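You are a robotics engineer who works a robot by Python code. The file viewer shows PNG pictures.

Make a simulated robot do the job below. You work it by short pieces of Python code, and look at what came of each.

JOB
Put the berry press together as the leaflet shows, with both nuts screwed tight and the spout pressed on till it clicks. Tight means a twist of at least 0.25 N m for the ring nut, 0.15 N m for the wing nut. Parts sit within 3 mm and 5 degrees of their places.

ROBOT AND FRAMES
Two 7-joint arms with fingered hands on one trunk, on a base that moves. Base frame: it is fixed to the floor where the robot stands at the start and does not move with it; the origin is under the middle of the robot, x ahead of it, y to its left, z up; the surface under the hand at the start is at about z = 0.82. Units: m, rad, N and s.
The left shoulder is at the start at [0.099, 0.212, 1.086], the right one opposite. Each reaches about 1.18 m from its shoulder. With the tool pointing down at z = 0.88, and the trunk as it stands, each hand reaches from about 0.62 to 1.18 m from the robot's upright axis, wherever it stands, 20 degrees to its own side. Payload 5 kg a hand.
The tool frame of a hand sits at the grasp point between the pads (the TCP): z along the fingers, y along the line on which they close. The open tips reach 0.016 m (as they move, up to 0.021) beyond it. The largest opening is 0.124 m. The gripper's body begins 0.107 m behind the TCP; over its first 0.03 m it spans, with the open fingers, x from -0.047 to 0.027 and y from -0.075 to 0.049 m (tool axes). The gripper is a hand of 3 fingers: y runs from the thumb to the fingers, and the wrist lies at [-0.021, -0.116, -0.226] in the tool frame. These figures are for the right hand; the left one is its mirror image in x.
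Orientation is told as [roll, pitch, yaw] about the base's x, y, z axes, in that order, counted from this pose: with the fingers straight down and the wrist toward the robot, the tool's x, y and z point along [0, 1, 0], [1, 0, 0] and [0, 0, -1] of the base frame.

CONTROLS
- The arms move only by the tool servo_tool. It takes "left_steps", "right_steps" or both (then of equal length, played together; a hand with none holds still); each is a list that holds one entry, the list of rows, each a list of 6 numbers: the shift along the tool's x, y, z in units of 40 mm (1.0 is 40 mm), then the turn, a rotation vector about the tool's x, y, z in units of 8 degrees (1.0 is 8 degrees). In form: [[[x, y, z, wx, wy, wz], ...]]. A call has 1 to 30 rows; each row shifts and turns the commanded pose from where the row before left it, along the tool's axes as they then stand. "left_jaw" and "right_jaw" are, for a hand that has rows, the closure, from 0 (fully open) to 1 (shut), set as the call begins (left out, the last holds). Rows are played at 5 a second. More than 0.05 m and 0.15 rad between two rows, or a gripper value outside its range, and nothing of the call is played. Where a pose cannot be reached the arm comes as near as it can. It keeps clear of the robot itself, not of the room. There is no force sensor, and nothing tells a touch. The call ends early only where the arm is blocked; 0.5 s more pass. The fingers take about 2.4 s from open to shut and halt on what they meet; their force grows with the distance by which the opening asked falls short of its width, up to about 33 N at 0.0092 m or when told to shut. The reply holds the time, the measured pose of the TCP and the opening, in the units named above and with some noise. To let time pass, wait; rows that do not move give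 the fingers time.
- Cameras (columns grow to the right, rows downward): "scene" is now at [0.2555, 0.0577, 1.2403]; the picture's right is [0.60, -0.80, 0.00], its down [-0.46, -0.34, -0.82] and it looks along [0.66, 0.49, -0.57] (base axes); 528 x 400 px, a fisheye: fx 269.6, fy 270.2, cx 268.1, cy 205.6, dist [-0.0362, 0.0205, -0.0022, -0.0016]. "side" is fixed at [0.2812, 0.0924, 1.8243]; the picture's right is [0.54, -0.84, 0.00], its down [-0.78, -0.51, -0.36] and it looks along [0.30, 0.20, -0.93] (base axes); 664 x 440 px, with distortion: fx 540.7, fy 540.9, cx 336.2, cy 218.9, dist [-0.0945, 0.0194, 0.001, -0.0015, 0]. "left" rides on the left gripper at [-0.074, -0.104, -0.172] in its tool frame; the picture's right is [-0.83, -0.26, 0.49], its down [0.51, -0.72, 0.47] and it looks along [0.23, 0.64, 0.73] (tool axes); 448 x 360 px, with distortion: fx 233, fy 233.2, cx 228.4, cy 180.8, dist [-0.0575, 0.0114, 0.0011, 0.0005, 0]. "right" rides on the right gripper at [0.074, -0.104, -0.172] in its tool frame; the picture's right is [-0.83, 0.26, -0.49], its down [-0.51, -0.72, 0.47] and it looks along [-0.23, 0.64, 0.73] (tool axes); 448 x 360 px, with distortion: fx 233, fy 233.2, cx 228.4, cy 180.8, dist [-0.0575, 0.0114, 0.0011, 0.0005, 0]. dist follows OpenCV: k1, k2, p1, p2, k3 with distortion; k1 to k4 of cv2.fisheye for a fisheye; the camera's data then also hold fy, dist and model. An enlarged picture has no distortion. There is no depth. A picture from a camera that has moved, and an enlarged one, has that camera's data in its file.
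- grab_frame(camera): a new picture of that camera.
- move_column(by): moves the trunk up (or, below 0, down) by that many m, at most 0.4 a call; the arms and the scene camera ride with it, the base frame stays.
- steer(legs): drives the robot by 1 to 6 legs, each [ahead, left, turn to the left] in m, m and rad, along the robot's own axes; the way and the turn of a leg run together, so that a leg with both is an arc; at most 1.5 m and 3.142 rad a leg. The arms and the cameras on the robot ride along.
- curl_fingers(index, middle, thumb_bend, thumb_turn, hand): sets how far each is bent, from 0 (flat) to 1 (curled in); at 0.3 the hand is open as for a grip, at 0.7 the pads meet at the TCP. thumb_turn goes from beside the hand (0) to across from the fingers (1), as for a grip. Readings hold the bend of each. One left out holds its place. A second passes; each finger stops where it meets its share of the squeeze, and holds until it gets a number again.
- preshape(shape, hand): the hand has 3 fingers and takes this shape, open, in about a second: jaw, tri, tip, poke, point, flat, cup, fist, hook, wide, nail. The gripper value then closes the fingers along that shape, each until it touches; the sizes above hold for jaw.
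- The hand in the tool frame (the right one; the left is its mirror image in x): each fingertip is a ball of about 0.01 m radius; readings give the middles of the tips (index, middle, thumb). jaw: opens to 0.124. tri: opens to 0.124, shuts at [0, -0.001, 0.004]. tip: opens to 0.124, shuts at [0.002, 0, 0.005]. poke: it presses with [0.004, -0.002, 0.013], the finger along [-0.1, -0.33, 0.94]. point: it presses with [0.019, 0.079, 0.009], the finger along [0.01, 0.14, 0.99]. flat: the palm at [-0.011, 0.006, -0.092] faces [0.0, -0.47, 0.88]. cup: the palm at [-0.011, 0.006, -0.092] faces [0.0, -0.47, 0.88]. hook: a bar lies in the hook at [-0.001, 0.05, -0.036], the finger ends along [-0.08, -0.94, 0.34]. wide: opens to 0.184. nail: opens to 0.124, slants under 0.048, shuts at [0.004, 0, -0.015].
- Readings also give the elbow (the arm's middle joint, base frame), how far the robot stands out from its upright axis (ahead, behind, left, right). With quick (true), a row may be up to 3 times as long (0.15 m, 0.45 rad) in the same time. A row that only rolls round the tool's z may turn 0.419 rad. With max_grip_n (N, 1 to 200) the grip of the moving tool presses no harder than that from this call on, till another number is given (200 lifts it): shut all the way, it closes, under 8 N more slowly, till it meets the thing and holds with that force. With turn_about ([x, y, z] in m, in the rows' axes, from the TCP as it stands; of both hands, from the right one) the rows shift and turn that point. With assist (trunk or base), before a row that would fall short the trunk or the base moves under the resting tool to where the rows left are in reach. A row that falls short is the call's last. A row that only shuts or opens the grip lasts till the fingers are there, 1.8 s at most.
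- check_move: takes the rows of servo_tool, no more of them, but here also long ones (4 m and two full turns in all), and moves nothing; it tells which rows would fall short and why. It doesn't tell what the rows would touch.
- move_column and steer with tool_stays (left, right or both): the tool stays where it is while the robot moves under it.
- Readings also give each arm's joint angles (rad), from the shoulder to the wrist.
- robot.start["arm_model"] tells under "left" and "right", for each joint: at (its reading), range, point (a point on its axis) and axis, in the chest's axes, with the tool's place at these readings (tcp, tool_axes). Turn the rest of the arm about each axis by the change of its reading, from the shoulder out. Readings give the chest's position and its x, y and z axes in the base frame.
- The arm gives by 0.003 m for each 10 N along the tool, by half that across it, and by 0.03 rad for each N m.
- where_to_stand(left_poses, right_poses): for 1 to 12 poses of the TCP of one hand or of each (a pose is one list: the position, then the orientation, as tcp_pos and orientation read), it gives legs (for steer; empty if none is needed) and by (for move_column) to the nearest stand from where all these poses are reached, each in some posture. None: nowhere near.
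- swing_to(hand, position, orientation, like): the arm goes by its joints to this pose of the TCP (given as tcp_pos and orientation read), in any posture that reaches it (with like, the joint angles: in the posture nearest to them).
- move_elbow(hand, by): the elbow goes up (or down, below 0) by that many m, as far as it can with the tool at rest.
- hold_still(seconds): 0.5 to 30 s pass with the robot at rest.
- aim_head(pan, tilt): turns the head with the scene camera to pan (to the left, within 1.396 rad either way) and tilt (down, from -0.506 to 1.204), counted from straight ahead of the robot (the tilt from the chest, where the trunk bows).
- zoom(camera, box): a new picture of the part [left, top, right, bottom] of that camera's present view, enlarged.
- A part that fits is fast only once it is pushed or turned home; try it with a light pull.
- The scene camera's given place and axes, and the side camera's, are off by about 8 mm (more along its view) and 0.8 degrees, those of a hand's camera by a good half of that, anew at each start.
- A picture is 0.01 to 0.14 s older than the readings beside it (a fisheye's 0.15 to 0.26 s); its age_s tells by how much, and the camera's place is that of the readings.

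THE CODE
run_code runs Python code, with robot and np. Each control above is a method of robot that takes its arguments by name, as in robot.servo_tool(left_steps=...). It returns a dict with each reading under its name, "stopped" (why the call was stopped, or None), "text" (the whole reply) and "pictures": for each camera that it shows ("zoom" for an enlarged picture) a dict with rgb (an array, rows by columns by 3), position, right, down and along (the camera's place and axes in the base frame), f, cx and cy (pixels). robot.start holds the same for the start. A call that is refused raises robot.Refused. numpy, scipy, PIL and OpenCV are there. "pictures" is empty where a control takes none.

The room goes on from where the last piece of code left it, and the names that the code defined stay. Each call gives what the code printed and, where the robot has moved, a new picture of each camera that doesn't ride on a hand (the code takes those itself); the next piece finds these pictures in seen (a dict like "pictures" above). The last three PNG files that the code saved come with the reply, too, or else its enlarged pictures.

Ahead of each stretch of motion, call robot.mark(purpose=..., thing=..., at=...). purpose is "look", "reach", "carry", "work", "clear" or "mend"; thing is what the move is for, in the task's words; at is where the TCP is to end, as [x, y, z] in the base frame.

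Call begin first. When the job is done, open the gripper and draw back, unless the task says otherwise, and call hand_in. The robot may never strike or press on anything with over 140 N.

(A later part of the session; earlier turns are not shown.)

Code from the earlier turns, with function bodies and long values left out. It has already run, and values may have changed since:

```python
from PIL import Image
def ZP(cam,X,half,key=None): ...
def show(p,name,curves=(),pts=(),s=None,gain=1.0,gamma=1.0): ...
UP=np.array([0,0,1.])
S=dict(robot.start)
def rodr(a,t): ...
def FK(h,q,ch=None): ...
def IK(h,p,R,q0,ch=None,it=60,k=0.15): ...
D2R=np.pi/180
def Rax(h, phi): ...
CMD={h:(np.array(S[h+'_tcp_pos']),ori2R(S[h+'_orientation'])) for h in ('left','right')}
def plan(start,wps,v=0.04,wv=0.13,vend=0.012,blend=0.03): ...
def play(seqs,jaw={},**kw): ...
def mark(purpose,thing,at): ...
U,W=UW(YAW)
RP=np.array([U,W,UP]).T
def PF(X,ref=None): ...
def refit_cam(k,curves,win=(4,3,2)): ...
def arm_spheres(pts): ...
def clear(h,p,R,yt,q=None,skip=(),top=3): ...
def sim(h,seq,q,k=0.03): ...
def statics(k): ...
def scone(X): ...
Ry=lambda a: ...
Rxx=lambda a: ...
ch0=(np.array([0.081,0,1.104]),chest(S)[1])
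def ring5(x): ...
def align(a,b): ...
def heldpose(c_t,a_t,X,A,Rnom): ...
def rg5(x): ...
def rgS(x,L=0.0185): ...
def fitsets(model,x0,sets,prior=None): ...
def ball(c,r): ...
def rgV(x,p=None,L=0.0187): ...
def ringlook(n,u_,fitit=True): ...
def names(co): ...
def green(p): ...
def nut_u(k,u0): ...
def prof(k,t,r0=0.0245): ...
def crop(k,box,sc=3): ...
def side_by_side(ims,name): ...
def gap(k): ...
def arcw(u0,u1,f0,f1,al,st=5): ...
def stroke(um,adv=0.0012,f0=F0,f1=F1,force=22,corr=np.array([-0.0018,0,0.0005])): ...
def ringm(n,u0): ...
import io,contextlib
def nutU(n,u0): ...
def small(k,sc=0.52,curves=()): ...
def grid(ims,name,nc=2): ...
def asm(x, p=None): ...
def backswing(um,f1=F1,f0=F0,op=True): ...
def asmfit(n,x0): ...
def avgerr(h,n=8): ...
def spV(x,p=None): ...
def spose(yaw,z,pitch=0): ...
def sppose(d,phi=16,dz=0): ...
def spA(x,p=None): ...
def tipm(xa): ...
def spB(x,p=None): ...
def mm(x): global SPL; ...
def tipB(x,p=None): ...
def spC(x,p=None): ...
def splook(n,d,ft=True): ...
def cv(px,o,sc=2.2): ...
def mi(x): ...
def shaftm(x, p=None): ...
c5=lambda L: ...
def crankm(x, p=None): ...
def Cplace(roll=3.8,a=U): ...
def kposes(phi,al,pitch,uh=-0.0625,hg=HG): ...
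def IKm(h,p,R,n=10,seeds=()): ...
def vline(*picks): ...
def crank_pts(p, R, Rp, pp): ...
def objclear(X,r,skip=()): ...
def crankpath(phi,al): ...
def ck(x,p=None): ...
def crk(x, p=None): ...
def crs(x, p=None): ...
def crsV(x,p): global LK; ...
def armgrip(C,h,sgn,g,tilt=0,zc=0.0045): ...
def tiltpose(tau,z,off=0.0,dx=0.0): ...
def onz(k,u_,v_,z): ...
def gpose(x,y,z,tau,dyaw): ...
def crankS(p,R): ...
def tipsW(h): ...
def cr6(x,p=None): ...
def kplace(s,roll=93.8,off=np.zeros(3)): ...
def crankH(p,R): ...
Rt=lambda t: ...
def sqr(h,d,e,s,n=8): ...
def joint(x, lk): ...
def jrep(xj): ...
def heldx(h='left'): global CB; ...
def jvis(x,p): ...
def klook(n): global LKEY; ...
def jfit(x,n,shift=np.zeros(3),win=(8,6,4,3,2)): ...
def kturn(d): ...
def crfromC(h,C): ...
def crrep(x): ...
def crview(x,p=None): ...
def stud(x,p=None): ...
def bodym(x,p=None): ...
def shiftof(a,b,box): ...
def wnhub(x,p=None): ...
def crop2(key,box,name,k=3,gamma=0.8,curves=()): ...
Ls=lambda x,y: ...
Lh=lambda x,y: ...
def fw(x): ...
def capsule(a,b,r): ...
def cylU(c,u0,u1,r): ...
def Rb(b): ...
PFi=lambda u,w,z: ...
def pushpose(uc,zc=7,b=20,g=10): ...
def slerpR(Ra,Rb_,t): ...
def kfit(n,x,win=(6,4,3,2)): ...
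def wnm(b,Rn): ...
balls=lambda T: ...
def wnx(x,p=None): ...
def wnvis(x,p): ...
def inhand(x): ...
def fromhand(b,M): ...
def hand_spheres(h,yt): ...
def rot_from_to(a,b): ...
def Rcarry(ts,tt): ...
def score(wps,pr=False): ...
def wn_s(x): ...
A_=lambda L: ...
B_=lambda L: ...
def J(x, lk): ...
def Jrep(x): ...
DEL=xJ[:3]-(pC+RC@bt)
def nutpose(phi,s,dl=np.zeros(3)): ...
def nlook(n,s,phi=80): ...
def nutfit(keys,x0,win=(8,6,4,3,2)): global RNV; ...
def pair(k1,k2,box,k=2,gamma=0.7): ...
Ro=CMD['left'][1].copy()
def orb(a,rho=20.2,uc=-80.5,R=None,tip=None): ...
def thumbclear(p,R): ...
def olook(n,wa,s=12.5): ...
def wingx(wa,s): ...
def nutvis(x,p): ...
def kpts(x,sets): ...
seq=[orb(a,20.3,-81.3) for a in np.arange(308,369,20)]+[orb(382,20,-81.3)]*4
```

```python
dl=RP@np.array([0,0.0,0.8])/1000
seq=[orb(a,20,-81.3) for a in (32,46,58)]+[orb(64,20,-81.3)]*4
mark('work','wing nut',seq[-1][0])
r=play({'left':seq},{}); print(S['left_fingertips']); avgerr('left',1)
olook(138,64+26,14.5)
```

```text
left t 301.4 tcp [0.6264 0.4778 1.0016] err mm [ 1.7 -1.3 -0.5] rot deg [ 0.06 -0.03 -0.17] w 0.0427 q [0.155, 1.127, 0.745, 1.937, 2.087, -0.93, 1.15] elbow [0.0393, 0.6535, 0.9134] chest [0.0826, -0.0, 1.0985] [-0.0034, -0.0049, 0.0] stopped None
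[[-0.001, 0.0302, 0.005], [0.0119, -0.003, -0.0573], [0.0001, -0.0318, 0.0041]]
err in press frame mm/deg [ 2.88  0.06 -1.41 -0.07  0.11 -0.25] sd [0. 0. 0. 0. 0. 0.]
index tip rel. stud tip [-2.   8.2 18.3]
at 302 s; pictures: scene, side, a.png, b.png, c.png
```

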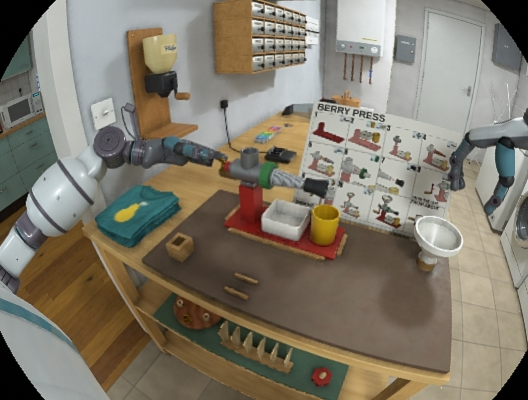

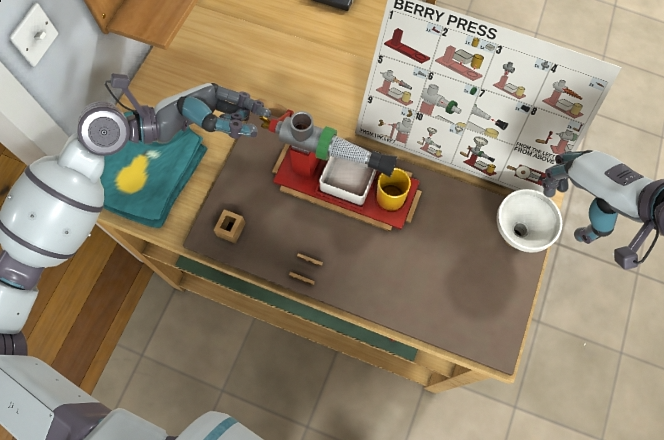

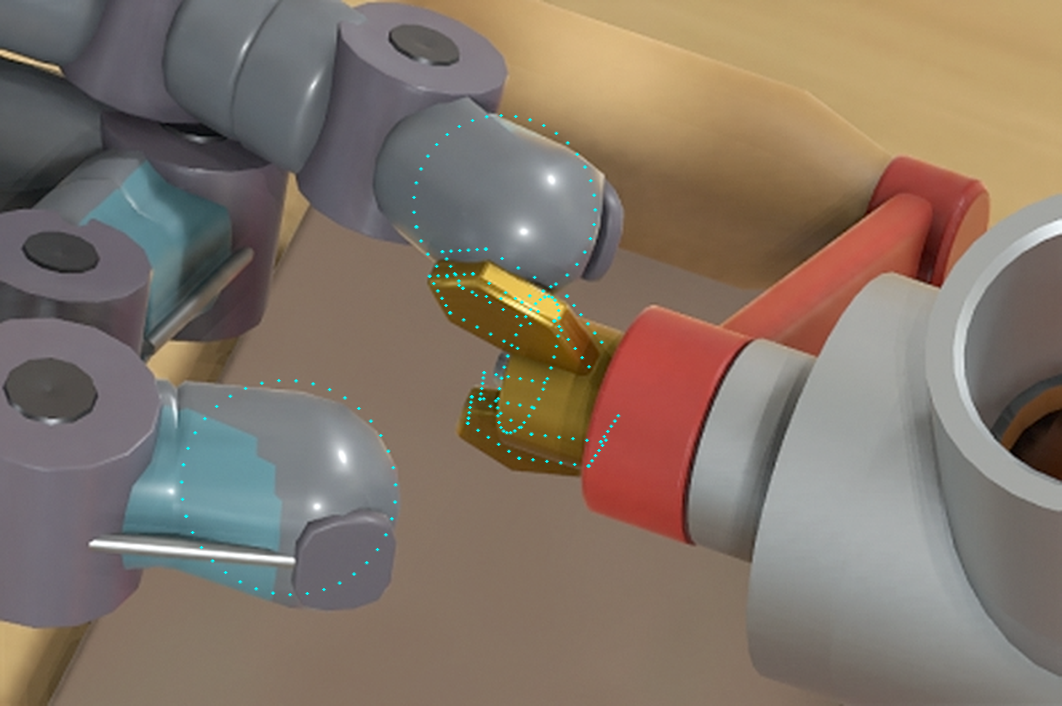

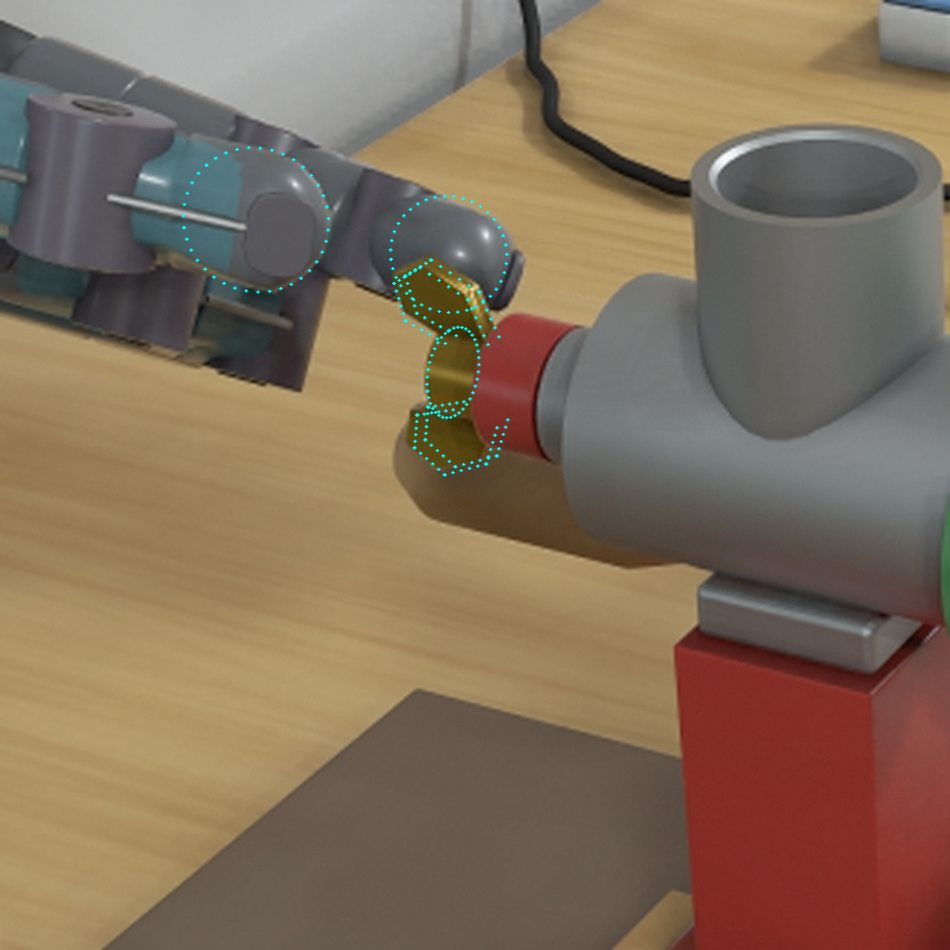

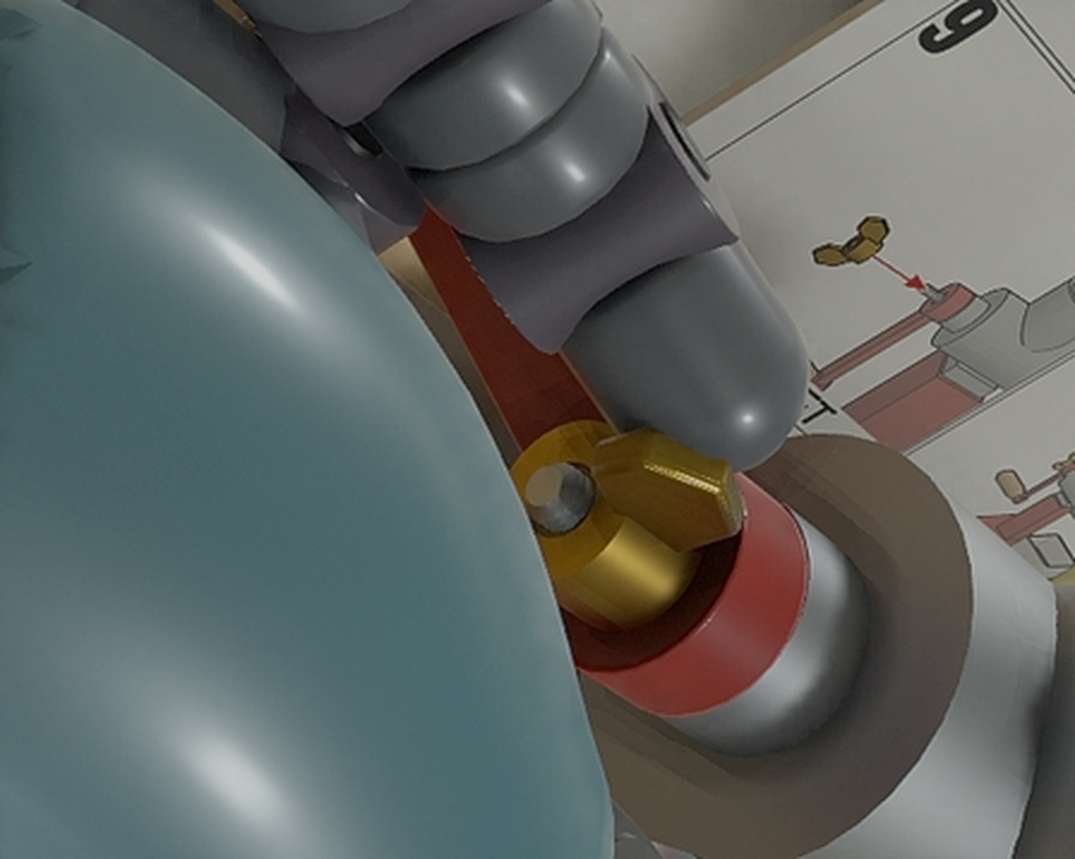

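```python
y=nutfit(['s138','h138'],wingx(88,14.5),win=(6,4,3,2))
x1=kfit(139,crfromC(PFi(-61.3,-1,0.5),rodr(U,62*D2R)@Cplace(0)),win=(8,6,4,3,2))
AXC=PFi(0,-0.3,0.3)
def knobc(th,u=-80): return AXC+U*u/1000+0.086*(W*np.sin(th*D2R)-UP*np.cos(th*D2R))
RT=np.array([-0.004,0.0402,0.0048])   # middle between right index and middle tips
def blockpose(th,gap,b=25,yaw=0,g=0,u=-80):
    z=-UP*np.cos(b*D2R)-U*np.sin(b*D2R); y_=-U*np.cos(b*D2R)+UP*np.sin(b*D2R); R=rodr(U,g*D2R)@rodr(UP,yaw*D2R)@np.array([np.cross(y_,z),y_,z]).T
    t=W*np.cos(th*D2R)+UP*np.sin(th*D2R)
    return knobc(th,u)+rodr(U,g*D2R)@UP*(0.024+gap/1000)-R@RT,R
def botharms(hl,ql,hr,qr,ytl=0.02,ytr=0.04):
    out=[]
    for h,(p,R),q,yt in(('left',hl,ql,ytl),('right',hr,qr,ytr)):
        sp,lab=hand_spheres(h,yt); a,l2=arm_spheres(FK(h,q,ch0)[2]); out.append((np.r_[p+sp[:,:3]@R.T,a[:,:3]],np.r_[sp[:,3],a[:,3]],lab+l2))
    (A,ra,la),(B,rb,lb)=out; D=np.linalg.norm(A[:,None]-B[None],axis=2)-ra[:,None]-rb[None]; i,j=np.unravel_index(D.argmin(),D.shape); return round(D.min()*1000),la[i],lb[j]
def wrench(phi,uc=-79.5,d=np.zeros(3)):
    R=Rax('left',phi); return AXC+U*uc/1000-R@np.array([-0.0007,0,0.0045])-DEL+d,R
ql=S['left_joint angles']; QL={}
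for phi in (40,60,70,78,85):
    p,R=wrench(phi); ql,e,m,pts=IK('left',p,R,ql,ch0,it=12,k=0.012); QL[phi]=ql; print(phi,round(m,2),np.round(pts[3],2),clear('left',p,R,0.02,ql,('wdisc','shaft','khub','karm','knob','boss','barrel','neck','post'),3))
for b,yaw,g in((25,0,0),(25,0,15),(25,-20,15),(35,0,15),(15,-15,15)):
    p,R=blockpose(109,0,b,yaw,g)
    for q,m,pts in IKm('right',p,R,4,[S['right_joint angles']])[:2]:
        print(b,yaw,g,np.round(q,2),round(m,2),np.round(pts[3],2),clear('right',p,R,0.04,q,('knob','karm'),3),botharms(wrench(78),QL[78],(p,R),q))
```

```text
fit [ 0.6475  0.464   0.9692  0.2599 -1.0961  0.0078] med res 0.43 n 175
nut face rel. tip [15.5 -2.1  2.2] axis deg [ 1.8 -1.5] wing angle 88.4
fit [ 0.648   0.4634  0.9689 -0.1133  0.5536  0.014 ] med res 0.57 n 245
hub outer [-60.2  -2.    1.2] axis in PF [1.    0.003 0.006] tilt pitch/yaw deg 0.4 0.1 arm angle to far deg 62.1
40 0.64 [0.06 0.67 0.95] [(61, 'cloth', 'fore0.20'), (68, 'wall', 'fore0.16'), (86, 'mat', 'mid0')]
60 0.57 [0.09 0.68 1.01] [(55, 'cloth', 'mid0'), (60, 'wall', 'fore0.20'), (79, 'mill', 'cam0')]
70 0.52 [0.1  0.69 1.04] [(50, 'cloth', 'mid0'), (58, 'wall', 'fore0.20'), (63, 'mill', 'cam0')]
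78 0.47 [0.11 0.69 1.06] [(48, 'cloth', 'mid0'), (52, 'mill', 'cam0'), (58, 'wall', 'fore0.20')]
85 0.41 [0.13 0.69 1.08] [(46, 'mill', 'cam0'), (47, 'cloth', 'mid0'), (58, 'wall', 'fore0.23')]
25 0 0 [ 2.09 -0.17 -1.2   0.99  1.97 -0.99 -0.79] 0.24 [ 0.56 -0.1   1.06] [(44, 'barrel', 'thumb3'), (44, 'neck', 'thumb3'), (56, 'boss', 'thumb3')] (58, 'thumb3', 'idx2')
25 0 15 [ 2.5  -0.09 -1.87  1.19 -0.27  0.5   1.82] 0.31 [ 0.55 -0.13  1.22] [(39, 'neck', 'thumb1'), (45, 'barrel', 'thumb3'), (49, 'wdisc', 'idx2')] (50, 'thumb3', 'idx1')
25 0 15 [ 2.09 -0.09 -1.25  1.18  1.83 -0.83 -0.82] 0.31 [ 0.57 -0.13  1.06] [(39, 'neck', 'thumb1'), (45, 'barrel', 'thumb3'), (49, 'wdisc', 'idx2')] (50, 'thumb3', 'idx1')
25 -20 15 [ 2.14 -0.   -1.4   1.46  1.23 -0.57  0.01] 0.4 [ 0.58 -0.18  1.07] [(2, 'neck', 'thumb1'), (14, 'barrel', 'thumb2'), (27, 'boss', 'thumb2')] (50, 'thumb2', 'idx1')
25 -20 15 [ 2.65 -0.07 -2.02  1.46 -2.34  0.02 -2.08] 0.32 [ 0.53 -0.14  1.29] [(2, 'neck', 'thumb1'), (14, 'barrel', 'thumb2'), (27, 'boss', 'thumb2')] (50, 'thumb2', 'idx1')
35 0 15 [ 2.4  -0.05 -1.82  1.19 -0.06  0.49  1.53] 0.35 [ 0.57 -0.15  1.18] [(40, 'neck', 'thumb1'), (44, 'barrel', 'thumb2'), (48, 'screen', 'thumb1')] (50, 'thumb3', 'idx2')
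35 0 15 [ 1.98 -0.08 -1.18  1.19  1.93 -0.77 -1.  ] 0.32 [ 0.56 -0.14  1.01] [(40, 'neck', 'thumb1'), (44, 'barrel', 'thumb2'), (48, 'screen', 'thumb1')] (50, 'thumb3', 'idx2')
15 -15 15 [ 2.2  -0.07 -1.37  1.35  1.42 -0.78 -0.18] 0.33 [ 0.57 -0.14  1.1 ] [(12, 'neck', 'thumb2'), (26, 'barrel', 'thumb3'), (39, 'boss', 'thumb3')] (50, 'thumb2', 'idx1')
15 -15 15 [ 2.87 -0.23 -2.25  1.35  0.43  0.22  1.67] 0.1 [ 0.47 -0.07  1.36] [(12, 'neck', 'thumb2'), (26, 'barrel', 'thumb3'), (39, 'boss', 'thumb3')] (50, 'thumb2', 'idx1')
at 302 s; pictures: a.png, b.png
```

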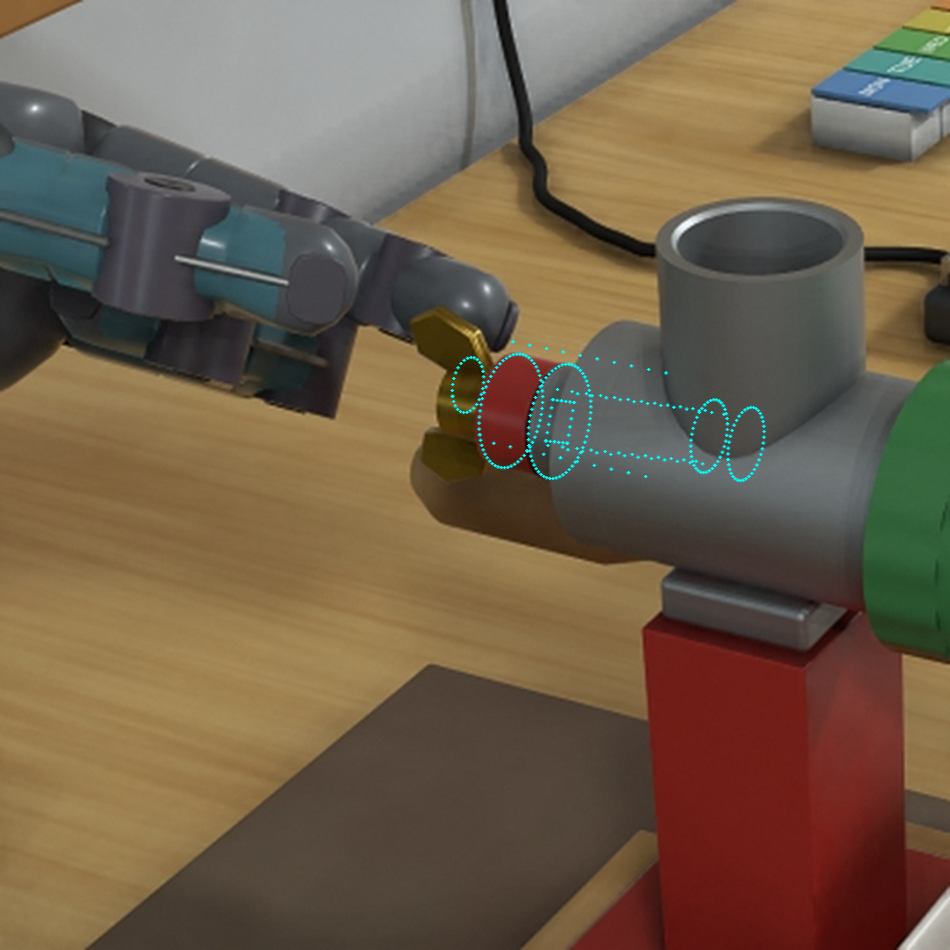

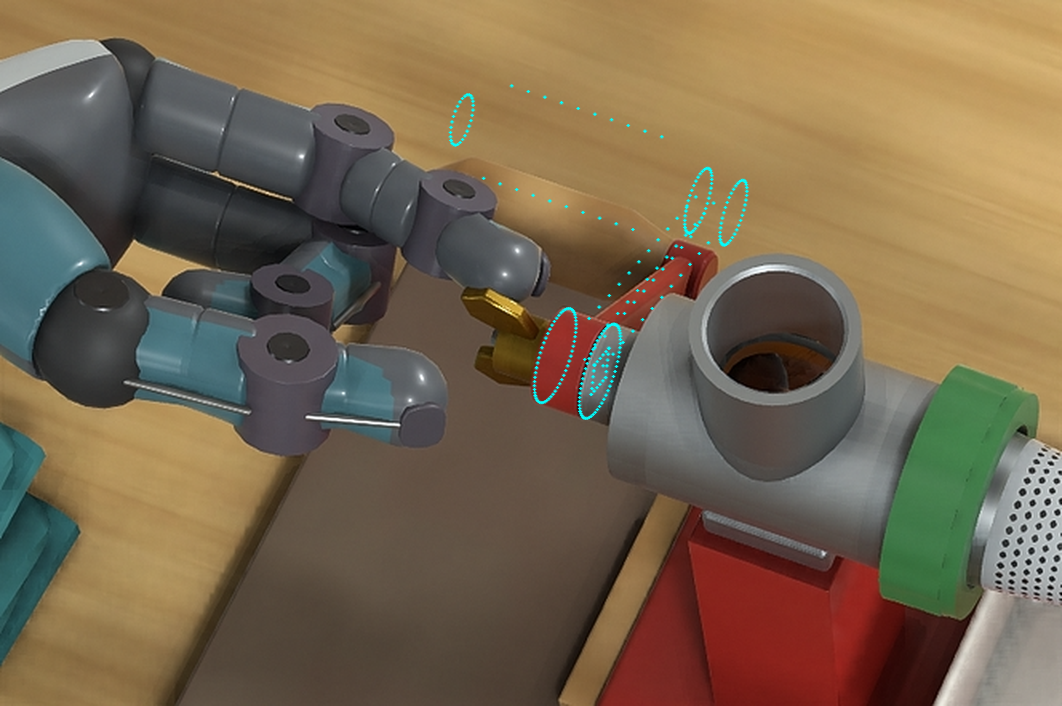

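```python
def crth(x):
    return cr6(crfromC(PFi(x[1],x[2],x[3]),rodr(U,x[0]*D2R)@rodr(W,x[4]*D2R)@rodr(UP,x[5]*D2R)@Cplace(0)))
def thfit(sets,th0):
    with contextlib.redirect_stdout(io.StringIO()):
        z=fitsets(lambda z:crth(z*1000),np.array([th0,-60.3,-1.5,1,0,0])/1000,sets,prior=np.array([20,.5,1,1,1,1])/1000)*1000
    print('crank angle etc',np.round(z,1)); return z
z=thfit([('h139',3,[(411,475),(415,495),(415,460)]),('h139',[10,11],[(470,531),(560,553)]),('s139',[10,11],[(510,169),(600,199),(570,291)]),('s139',5,[(716,268),(710,251)]),('s139',4,[(678,240),(667,255)]),('s139',0,[(535,370),(545,330),(566,310)])],48)
show('h139','a.png',crth(z)); show('s139','b.png',crth(z))
```

```text
crank angle etc [ 47.7 -61.2  -2.2   0.4   2.1   1. ]
at 302 s; pictures: a.png, b.png
```

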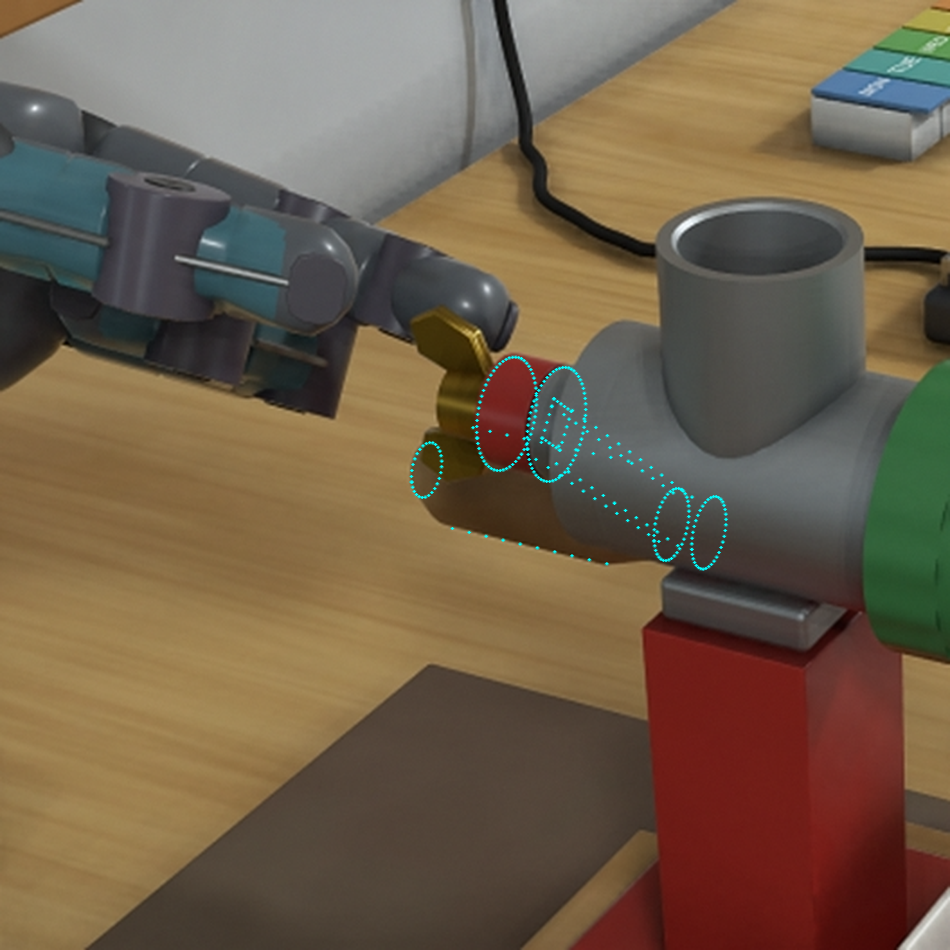

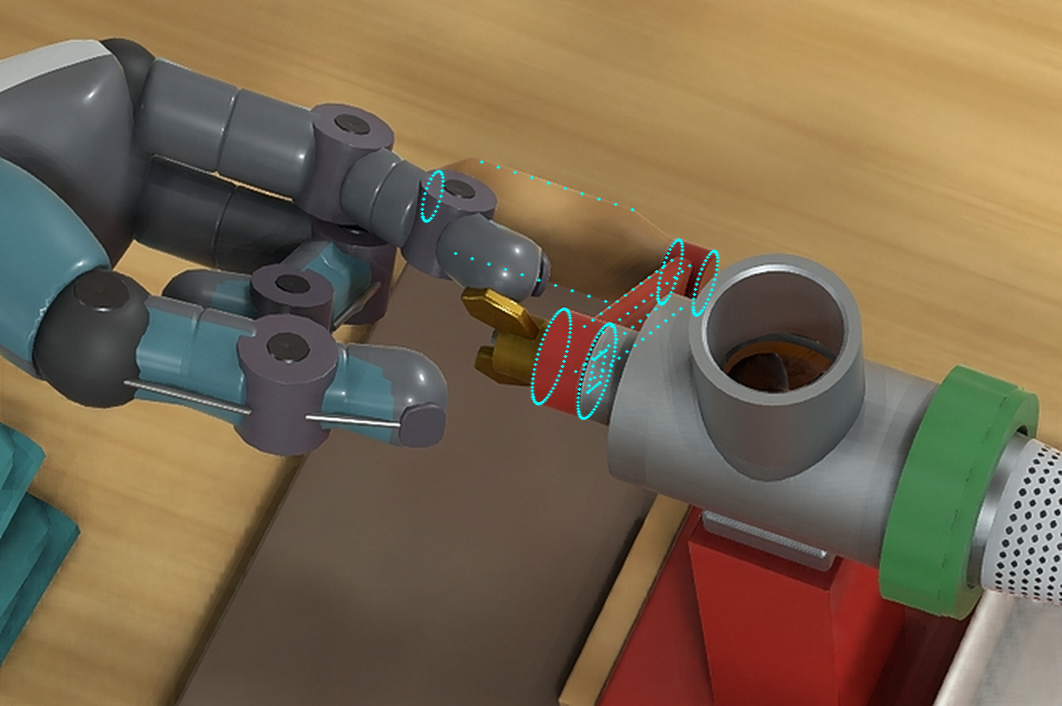

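```python
dl=RP@np.array([0,0.0,0.6])/1000
def Rmix(t,phi=82): return slerpR(Ro,Rax('left',phi),t)
L=[orb(60,20,-85),orb(58,19,-93),orb(80,16,-101,Rmix(0.05)),orb(125,17,-101,Rmix(0.15)),orb(146,20,-93,Rmix(0.27)),orb(152,20.5,-84,Rmix(0.40))]
aa=[165,183,201,218,234,249,262,272,278]; tt=[0.52,0.64,0.75,0.85,0.93,0.98,1,1,1]
L+=[orb(a,20.3,-80.5,Rmix(t)) for a,t in zip(aa,tt)]
ph,Rh=blockpose(90,25,25,0,8)
Rs=plan(CMD['right'],[(np.array([0.735,0.10,1.09]),slerpR(CMD['right'][1],Rh,0.4)),(np.array([0.73,0.36,1.09]),slerpR(CMD['right'][1],Rh,0.92)),(ph,Rh)],blend=0.04,v=0.045)
print(len(L),len(Rs))
n=max(len(L),len(Rs)); L2=L+[L[-1]]*(n-len(L)); R2=Rs+[Rs[-1]]*(n-len(Rs))
oL=sim('left',L2,S['left_joint angles'],0.012); oR=sim('right',R2,S['right_joint angles'],0.03)
for i in range(n):
    print(i,'L m%.2f'%oL[i][2],np.round(oL[i][3][3],2),clear('left',L2[i][0]+DEL,L2[i][1],0.031,oL[i][0],('wdisc','shaft','khub','karm','boss','barrel'),1),thumbclear(*L2[i]),'| R',PF(R2[i][0]),'m%.2f'%oR[i][2],np.round(oR[i][3][3],2),clear('right',*R2[i],0.04,oR[i][0],(),2),botharms(L2[i],oL[i][0],R2[i],oR[i][0],0.031))
print(np.round(oR[-1][0],2))
```

```text
15 15
0 L m0.59 [0.04 0.65 0.91] [(55, 'neck', 'idx2')] (29, 'mid1') | R [442.9  -0.7  78.8] m0.65 [ 0.47 -0.51  1.15] [(105, 'hopper', 'thumb3'), (168, 'leaflet', 'mid1')] (460, 'thumb3', 'idx0')
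1 L m0.61 [0.04 0.65 0.91] [(63, 'knob', 'mid0')] (29, 'thumb3') | R [411.2   3.2  89.4] m0.66 [ 0.48 -0.49  1.15] [(114, 'hopper', 'thumb3'), (173, 'leaflet', 'mid1')] (438, 'thumb3', 'idx1')
2 L m0.61 [0.03 0.65 0.92] [(65, 'knob', 'mid0')] (35, 'thumb3') | R [371.7   8.  102.7] m0.67 [ 0.5  -0.47  1.14] [(125, 'hopper', 'thumb3'), (171, 'spoutf', 'idx2')] (410, 'thumb3', 'idx1')
3 L m0.60 [0.03 0.66 0.92] [(65, 'knob', 'mid0')] (44, 'thumb3') | R [331.8  13.  115.1] m0.68 [ 0.52 -0.44  1.14] [(136, 'hopper', 'thumb3'), (145, 'spoutf', 'idx2')] (376, 'thumb3', 'idx1')
4 L m0.60 [0.03 0.66 0.94] [(63, 'knob', 'mid0')] (41, 'mid1') | R [290.8  19.1 121.7] m0.69 [ 0.53 -0.41  1.14] [(123, 'spoutf', 'idx2'), (149, 'hopper', 'thumb3')] (332, 'thumb3', 'idx1')
5 L m0.61 [0.04 0.67 0.96] [(55, 'neck', 'idx2')] (32, 'mid0') | R [249.3  26.1 122.3] m0.71 [ 0.54 -0.38  1.13] [(106, 'spoutf', 'idx2'), (127, 'screen', 'idx2')] (286, 'thumb3', 'idx1')
6 L m0.63 [0.05 0.68 0.98] [(52, 'neck', 'idx2')] (30, 'mid0') | R [207.9  33.2 122.3] m0.73 [ 0.56 -0.35  1.12] [(102, 'spoutf', 'thumb3'), (115, 'screen', 'idx2')] (247, 'thumb3', 'idx2')
7 L m0.65 [0.06 0.68 1.  ] [(48, 'knob', 'idx0')] (31, 'mid1') | R [166.4  40.3 122.3] m0.68 [ 0.57 -0.31  1.11] [(84, 'spoutf', 'thumb3'), (105, 'screen', 'thumb3')] (212, 'thumb3', 'idx2')
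8 L m0.61 [0.07 0.68 1.01] [(41, 'knob', 'idx0')] (31, 'mid1') | R [125.   47.5 122.3] m0.60 [ 0.57 -0.27  1.11] [(81, 'spoutf', 'thumb3'), (92, 'screen', 'thumb3')] (178, 'thumb3', 'idx2')
9 L m0.56 [0.08 0.69 1.03] [(34, 'knob', 'idx0')] (24, 'thumb3') | R [ 83.5  54.6 121.5] m0.52 [ 0.58 -0.23  1.1 ] [(83, 'neck', 'idx2'), (84, 'spoutf', 'thumb3')] (147, 'thumb3', 'idx2')
10 L m0.51 [0.1  0.69 1.05] [(29, 'knob', 'idx0')] (17, 'thumb3') | R [ 44.4  61.4 108.6] m0.44 [ 0.58 -0.2   1.09] [(66, 'neck', 'idx2'), (79, 'barrel', 'thumb3')] (115, 'thumb3', 'idx2')
11 L m0.47 [0.11 0.69 1.06] [(25, 'knob', 'idx0')] (11, 'thumb3') | R [12.8 67.  83.6] m0.38 [ 0.57 -0.17  1.07] [(52, 'neck', 'idx2'), (58, 'barrel', 'thumb3')] (84, 'thumb3', 'idx2')
12 L m0.45 [0.11 0.69 1.07] [(24, 'knob', 'idx0')] (9, 'thumb3') | R [-11.8  71.4  61.9] m0.33 [ 0.57 -0.14  1.06] [(45, 'neck', 'thumb3'), (49, 'barrel', 'thumb3')] (64, 'thumb3', 'idx2')
13 L m0.44 [0.12 0.69 1.07] [(24, 'knob', 'idx0')] (7, 'thumb3') | R [-29.9  74.6  46. ] m0.29 [ 0.57 -0.13  1.05] [(45, 'neck', 'thumb3'), (46, 'barrel', 'thumb3')] (55, 'thumb3', 'idx2')
14 L m0.43 [0.12 0.69 1.08] [(25, 'knob', 'idx0')] (7, 'thumb3') | R [-41.5  76.7  35.8] m0.27 [ 0.56 -0.12  1.05] [(43, 'neck', 'thumb2'), (45, 'barrel', 'thumb3')] (50, 'thumb3', 'idx1')
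[ 2.07 -0.13 -1.2   1.1   1.86 -0.92 -0.81]
at 302 s; pictures: none, as the robot has not moved
```

```python
mark('reach','crank',ph)
r=play({'left':L+[L[-1]]*3,'right':Rs+[Rs[-1]]*3},{}); print(S['left_fingertips'],S['right_fingertips']); eL0=avgerr('left',1); eR0=avgerr('right',1)
Xb=PFi(-70,40,10)
def blook(n):
    ZP('side',Xb,0.075,'s%d'%n); ZP('scene',Xb,0.085,'h%d'%n); ZP('left',PFi(-72,15,0),0.06,'l%d'%n); ZP('right',PFi(-70,55,0),0.07,'r%d'%n)
    with contextlib.redirect_stdout(io.StringIO()): refit_cam('h%d'%n,statics(0)[5:])
blook(140)
zz=np.array([87,-60.5,-0.3,0.4,1,0.5]); cs=crth(zz)
TR=tipsW('right'); print([PF(t) for t in TR],[PF(t+DEL) for t in tipsW('left')])
show('s140','a.png',cs,TR); show('h140','b.png',cs,TR); side=Image.new('RGB',(1500,600))
show('l140','t.png',gamma=0.7); side.paste(Image.open('t.png').resize((750,600)),(0,0)); show('r140','t.png',gamma=0.7); side.paste(Image.open('t.png').resize((750,600)),(750,0)); side.save('c.png'); import os; os.remove('t.png')
```

```text
left t 305.2 tcp [0.641  0.4832 0.9829] err mm [ 0.  -0.8  2.4] rot deg [ 0.02  0.05 -0.1 ] w 0.0422 q [-0.009, 1.524, 0.693, 1.667, 2.426, -1.323, 1.662] elbow [0.1214, 0.6898, 1.0682] chest [0.0812, -0.0001, 1.0987] [-0.0034, -0.0049, 0.0] stopped None
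right t 305.2 tcp [0.7276 0.4606 1.0041] err mm [-1.2  0.8  0.6] rot deg [ 0.19 -0.01  0.11] w 0.0609 q [2.196, -0.099, -1.382, 1.103, 2.103, -0.805, -0.866] elbow [0.5709, -0.1281, 1.089] chest [0.0812, -0.0001, 1.0987] [-0.0034, -0.0049, 0.0] stopped None
[[0.0001, 0.0317, 0.0049], [0.0119, -0.003, -0.0573], [0.0001, -0.0318, 0.0041]] [[0.0082, 0.0402, 0.0046], [-0.0163, 0.0401, 0.0049], [0.0, -0.0422, 0.003]]
err in press frame mm/deg [ 2.13 -1.88  2.44 -0.08  0.01 -0.2 ] sd [0. 0. 0. 0. 0. 0.]
err in press frame mm/deg [-0.25 -2.43 -0.06 -0.08  0.23  0.21] sd [0. 0. 0. 0. 0. 0.]
[array([-80.5,  65. ,  47.7]), array([-80.5,  89.3,  50.8]), array([-5.2, 77.9, 15.6])] [array([-78.6,   0.3, -18.1]), array([-140.9,  -16.1,   14.6]), array([-79.4,  -8.5,  44.8])]
at 305 s; pictures: scene, side, a.png, b.png, c.png
```

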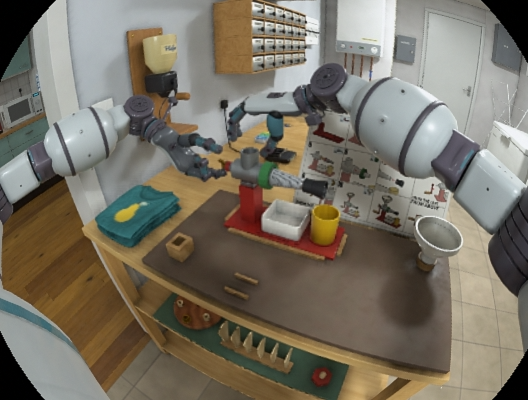

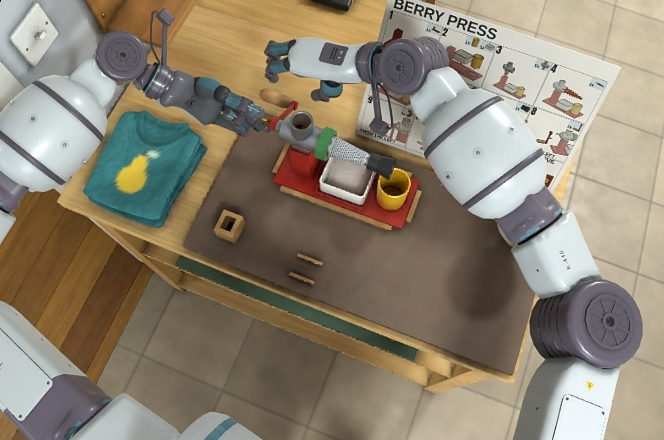

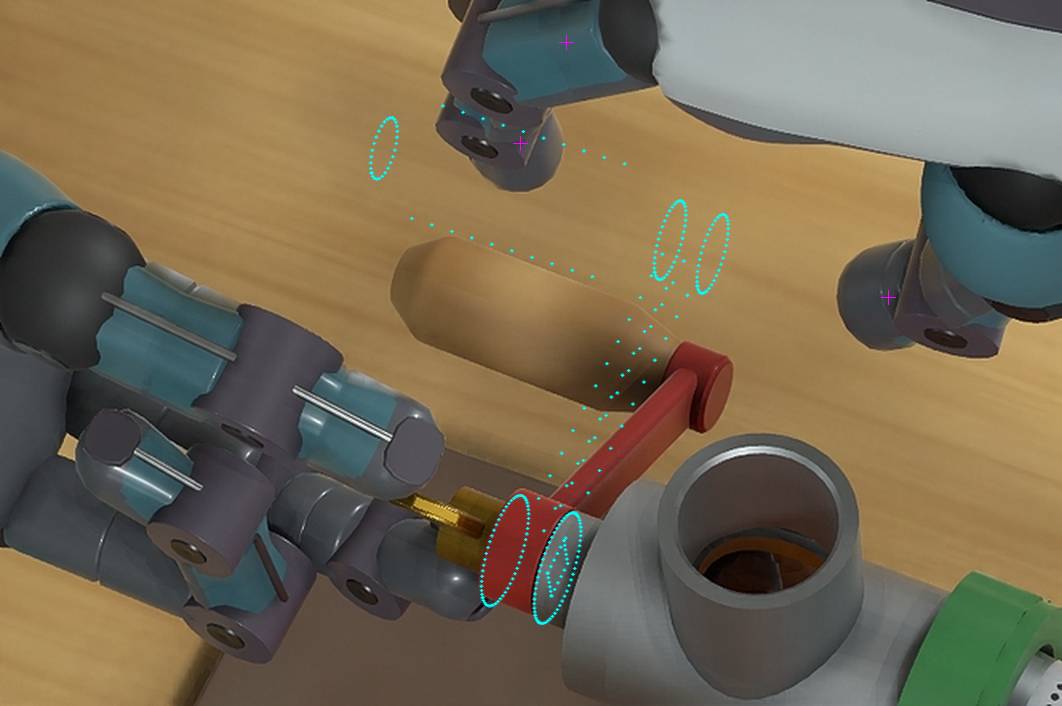

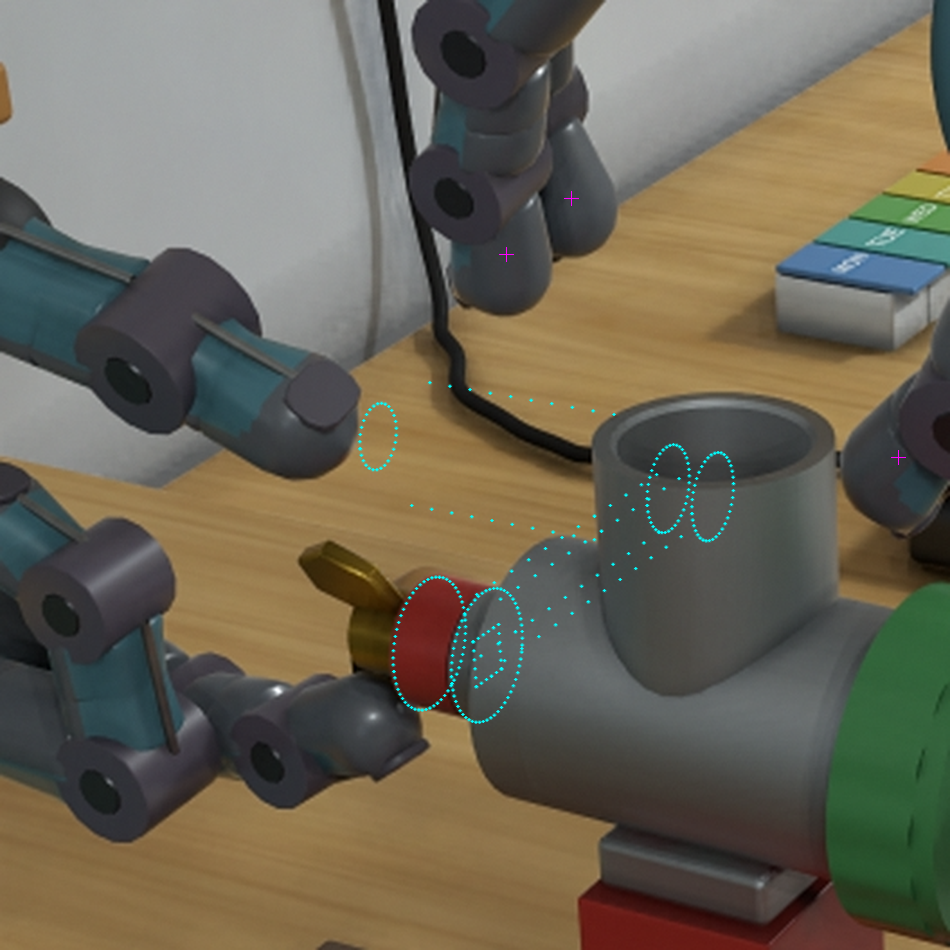

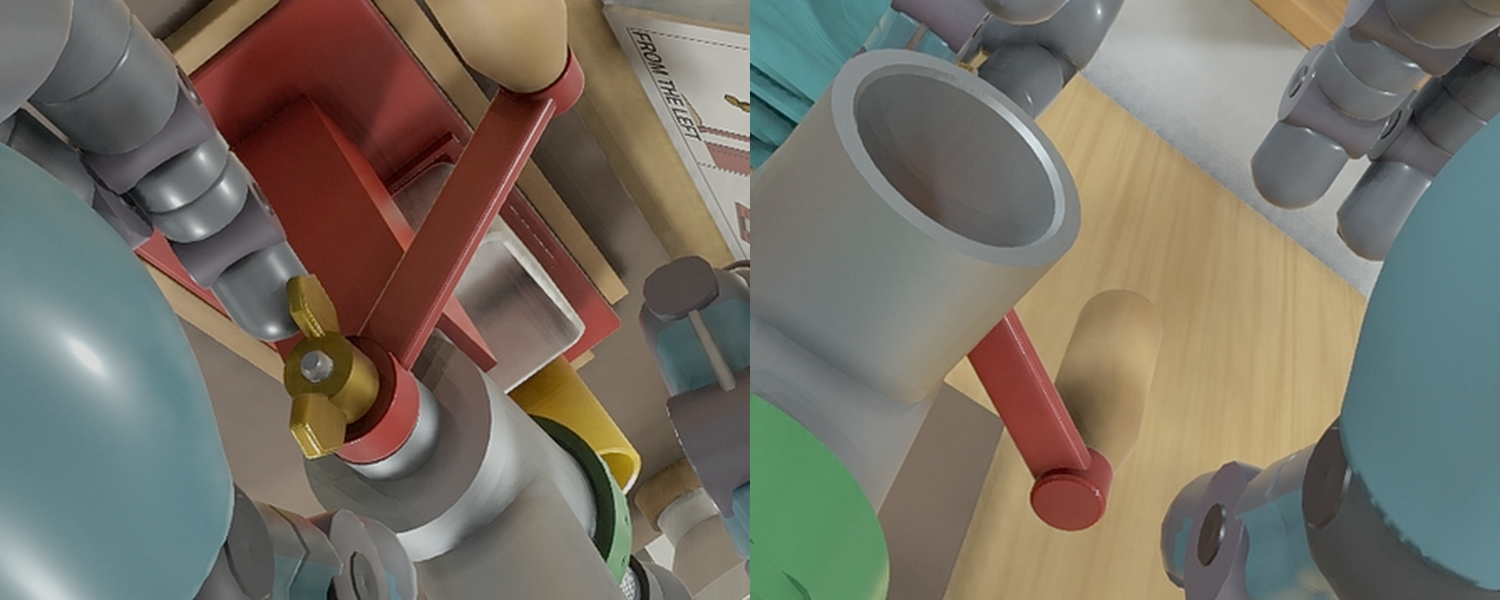

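```python
z=thfit([('s140',3,[(391,290),(397,262),(398,308)]),('s140',[10,11],[(480,246),(600,290),(450,353),(570,398)]),('s140',5,[(733,380),(725,415),(703,432),(690,410),(700,372),(722,357)]),('s140',4,[(683,343),(668,360)]),('s140',0,[(482,560),(495,515),(520,489),(485,595)]),('h140',0,[(390,660),(400,610),(430,577),(400,700)]),('h140',[10,11],[(440,570)])],56)
y=nutfit(['s140','h140'],wingx(113,15.5),win=(6,4,3,2))
show('s140','a.png',crth(z)+wnx(y)); show('h140','b.png',crth(z)+wnx(y))
ZP('scene',PFi(20,0,-110),0.14,'hb'); show('hb','c.png')
```

```text
crank angle etc [ 60.3 -61.5   1.    0.1  -1.2  -0.4]
fit [ 0.6509  0.4652  0.9667  0.2539 -1.4775 -0.0194] med res 0.62 n 156
nut face rel. tip [14.9  1.4 -0.3] axis deg [-1.9  0.9] wing angle 109.8
at 305 s; pictures: a.png, b.png, c.png
```

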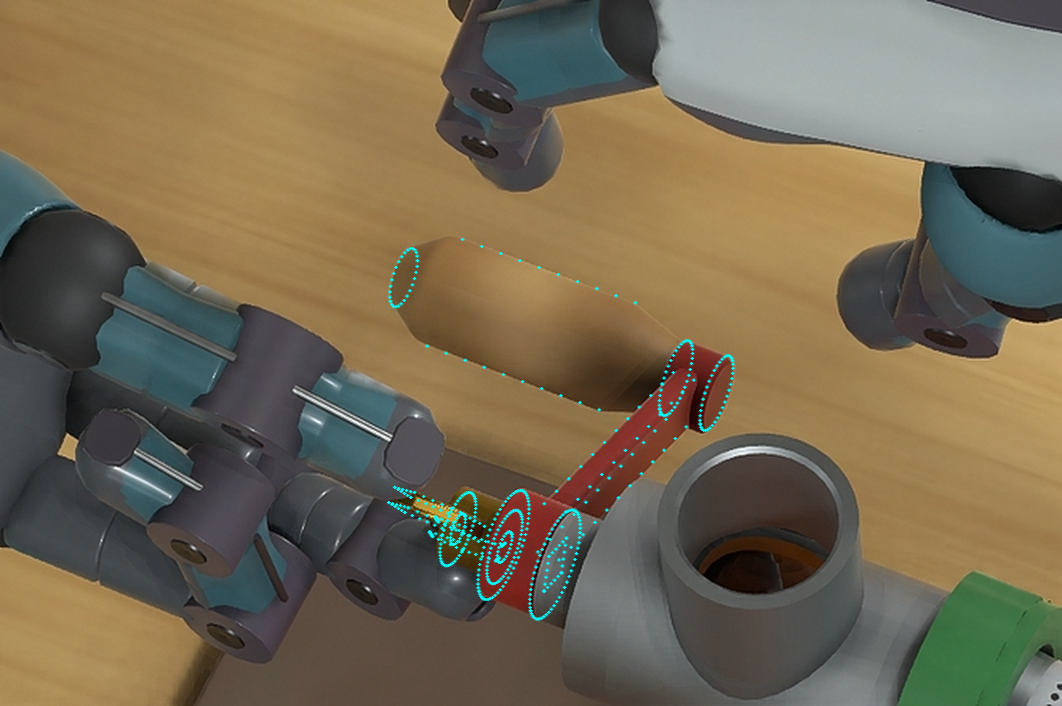

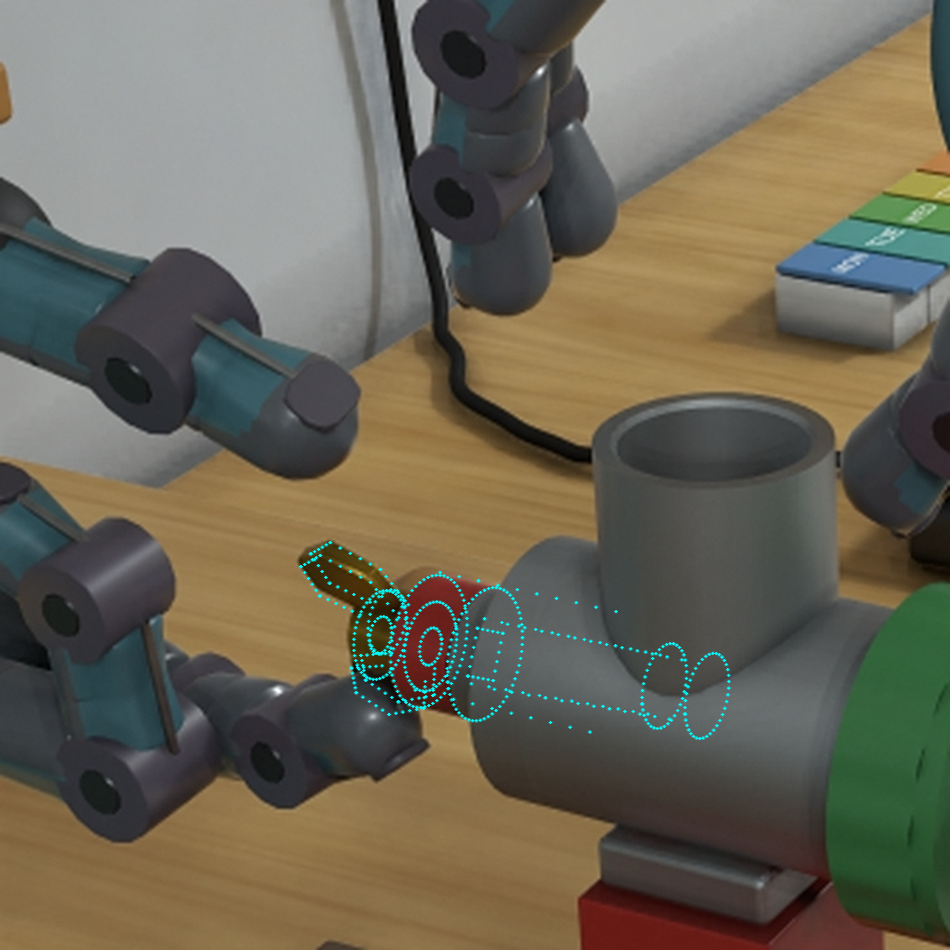

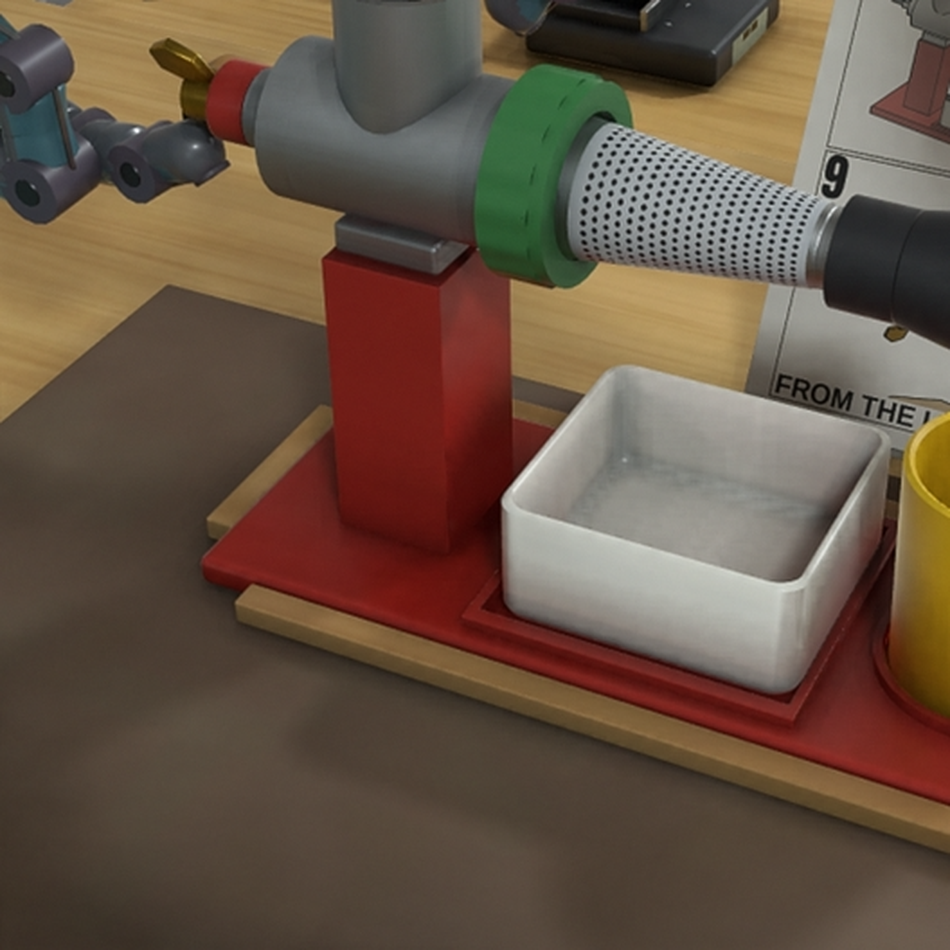

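```python
Xq=PFi(-80,0,12)
ZP('side',Xq,0.04,'s141'); ZP('scene',Xq+U*0.015,0.062,'h141'); refit_cam('h141',statics(0)[5:])
pC,RC=CMD['left']; T=[pC+RC@np.array(t)+DEL for t in S['left_fingertips']]; print([PF(t) for t in T])
show('s141','a.png',balls(T)+wnx(y)[4:]); show('h141','b.png',balls(T)+wnx(y)[4:])
```

```text
cam h141 [ 0.8  0.2  0.  -0.1  0.1 -0. ]
[array([-80.1,   1.3, -20.5]), array([-142.3,  -15.2,   12.2]), array([-80.9,  -7.5,  42.4])]
at 305 s; pictures: a.png, b.png
```

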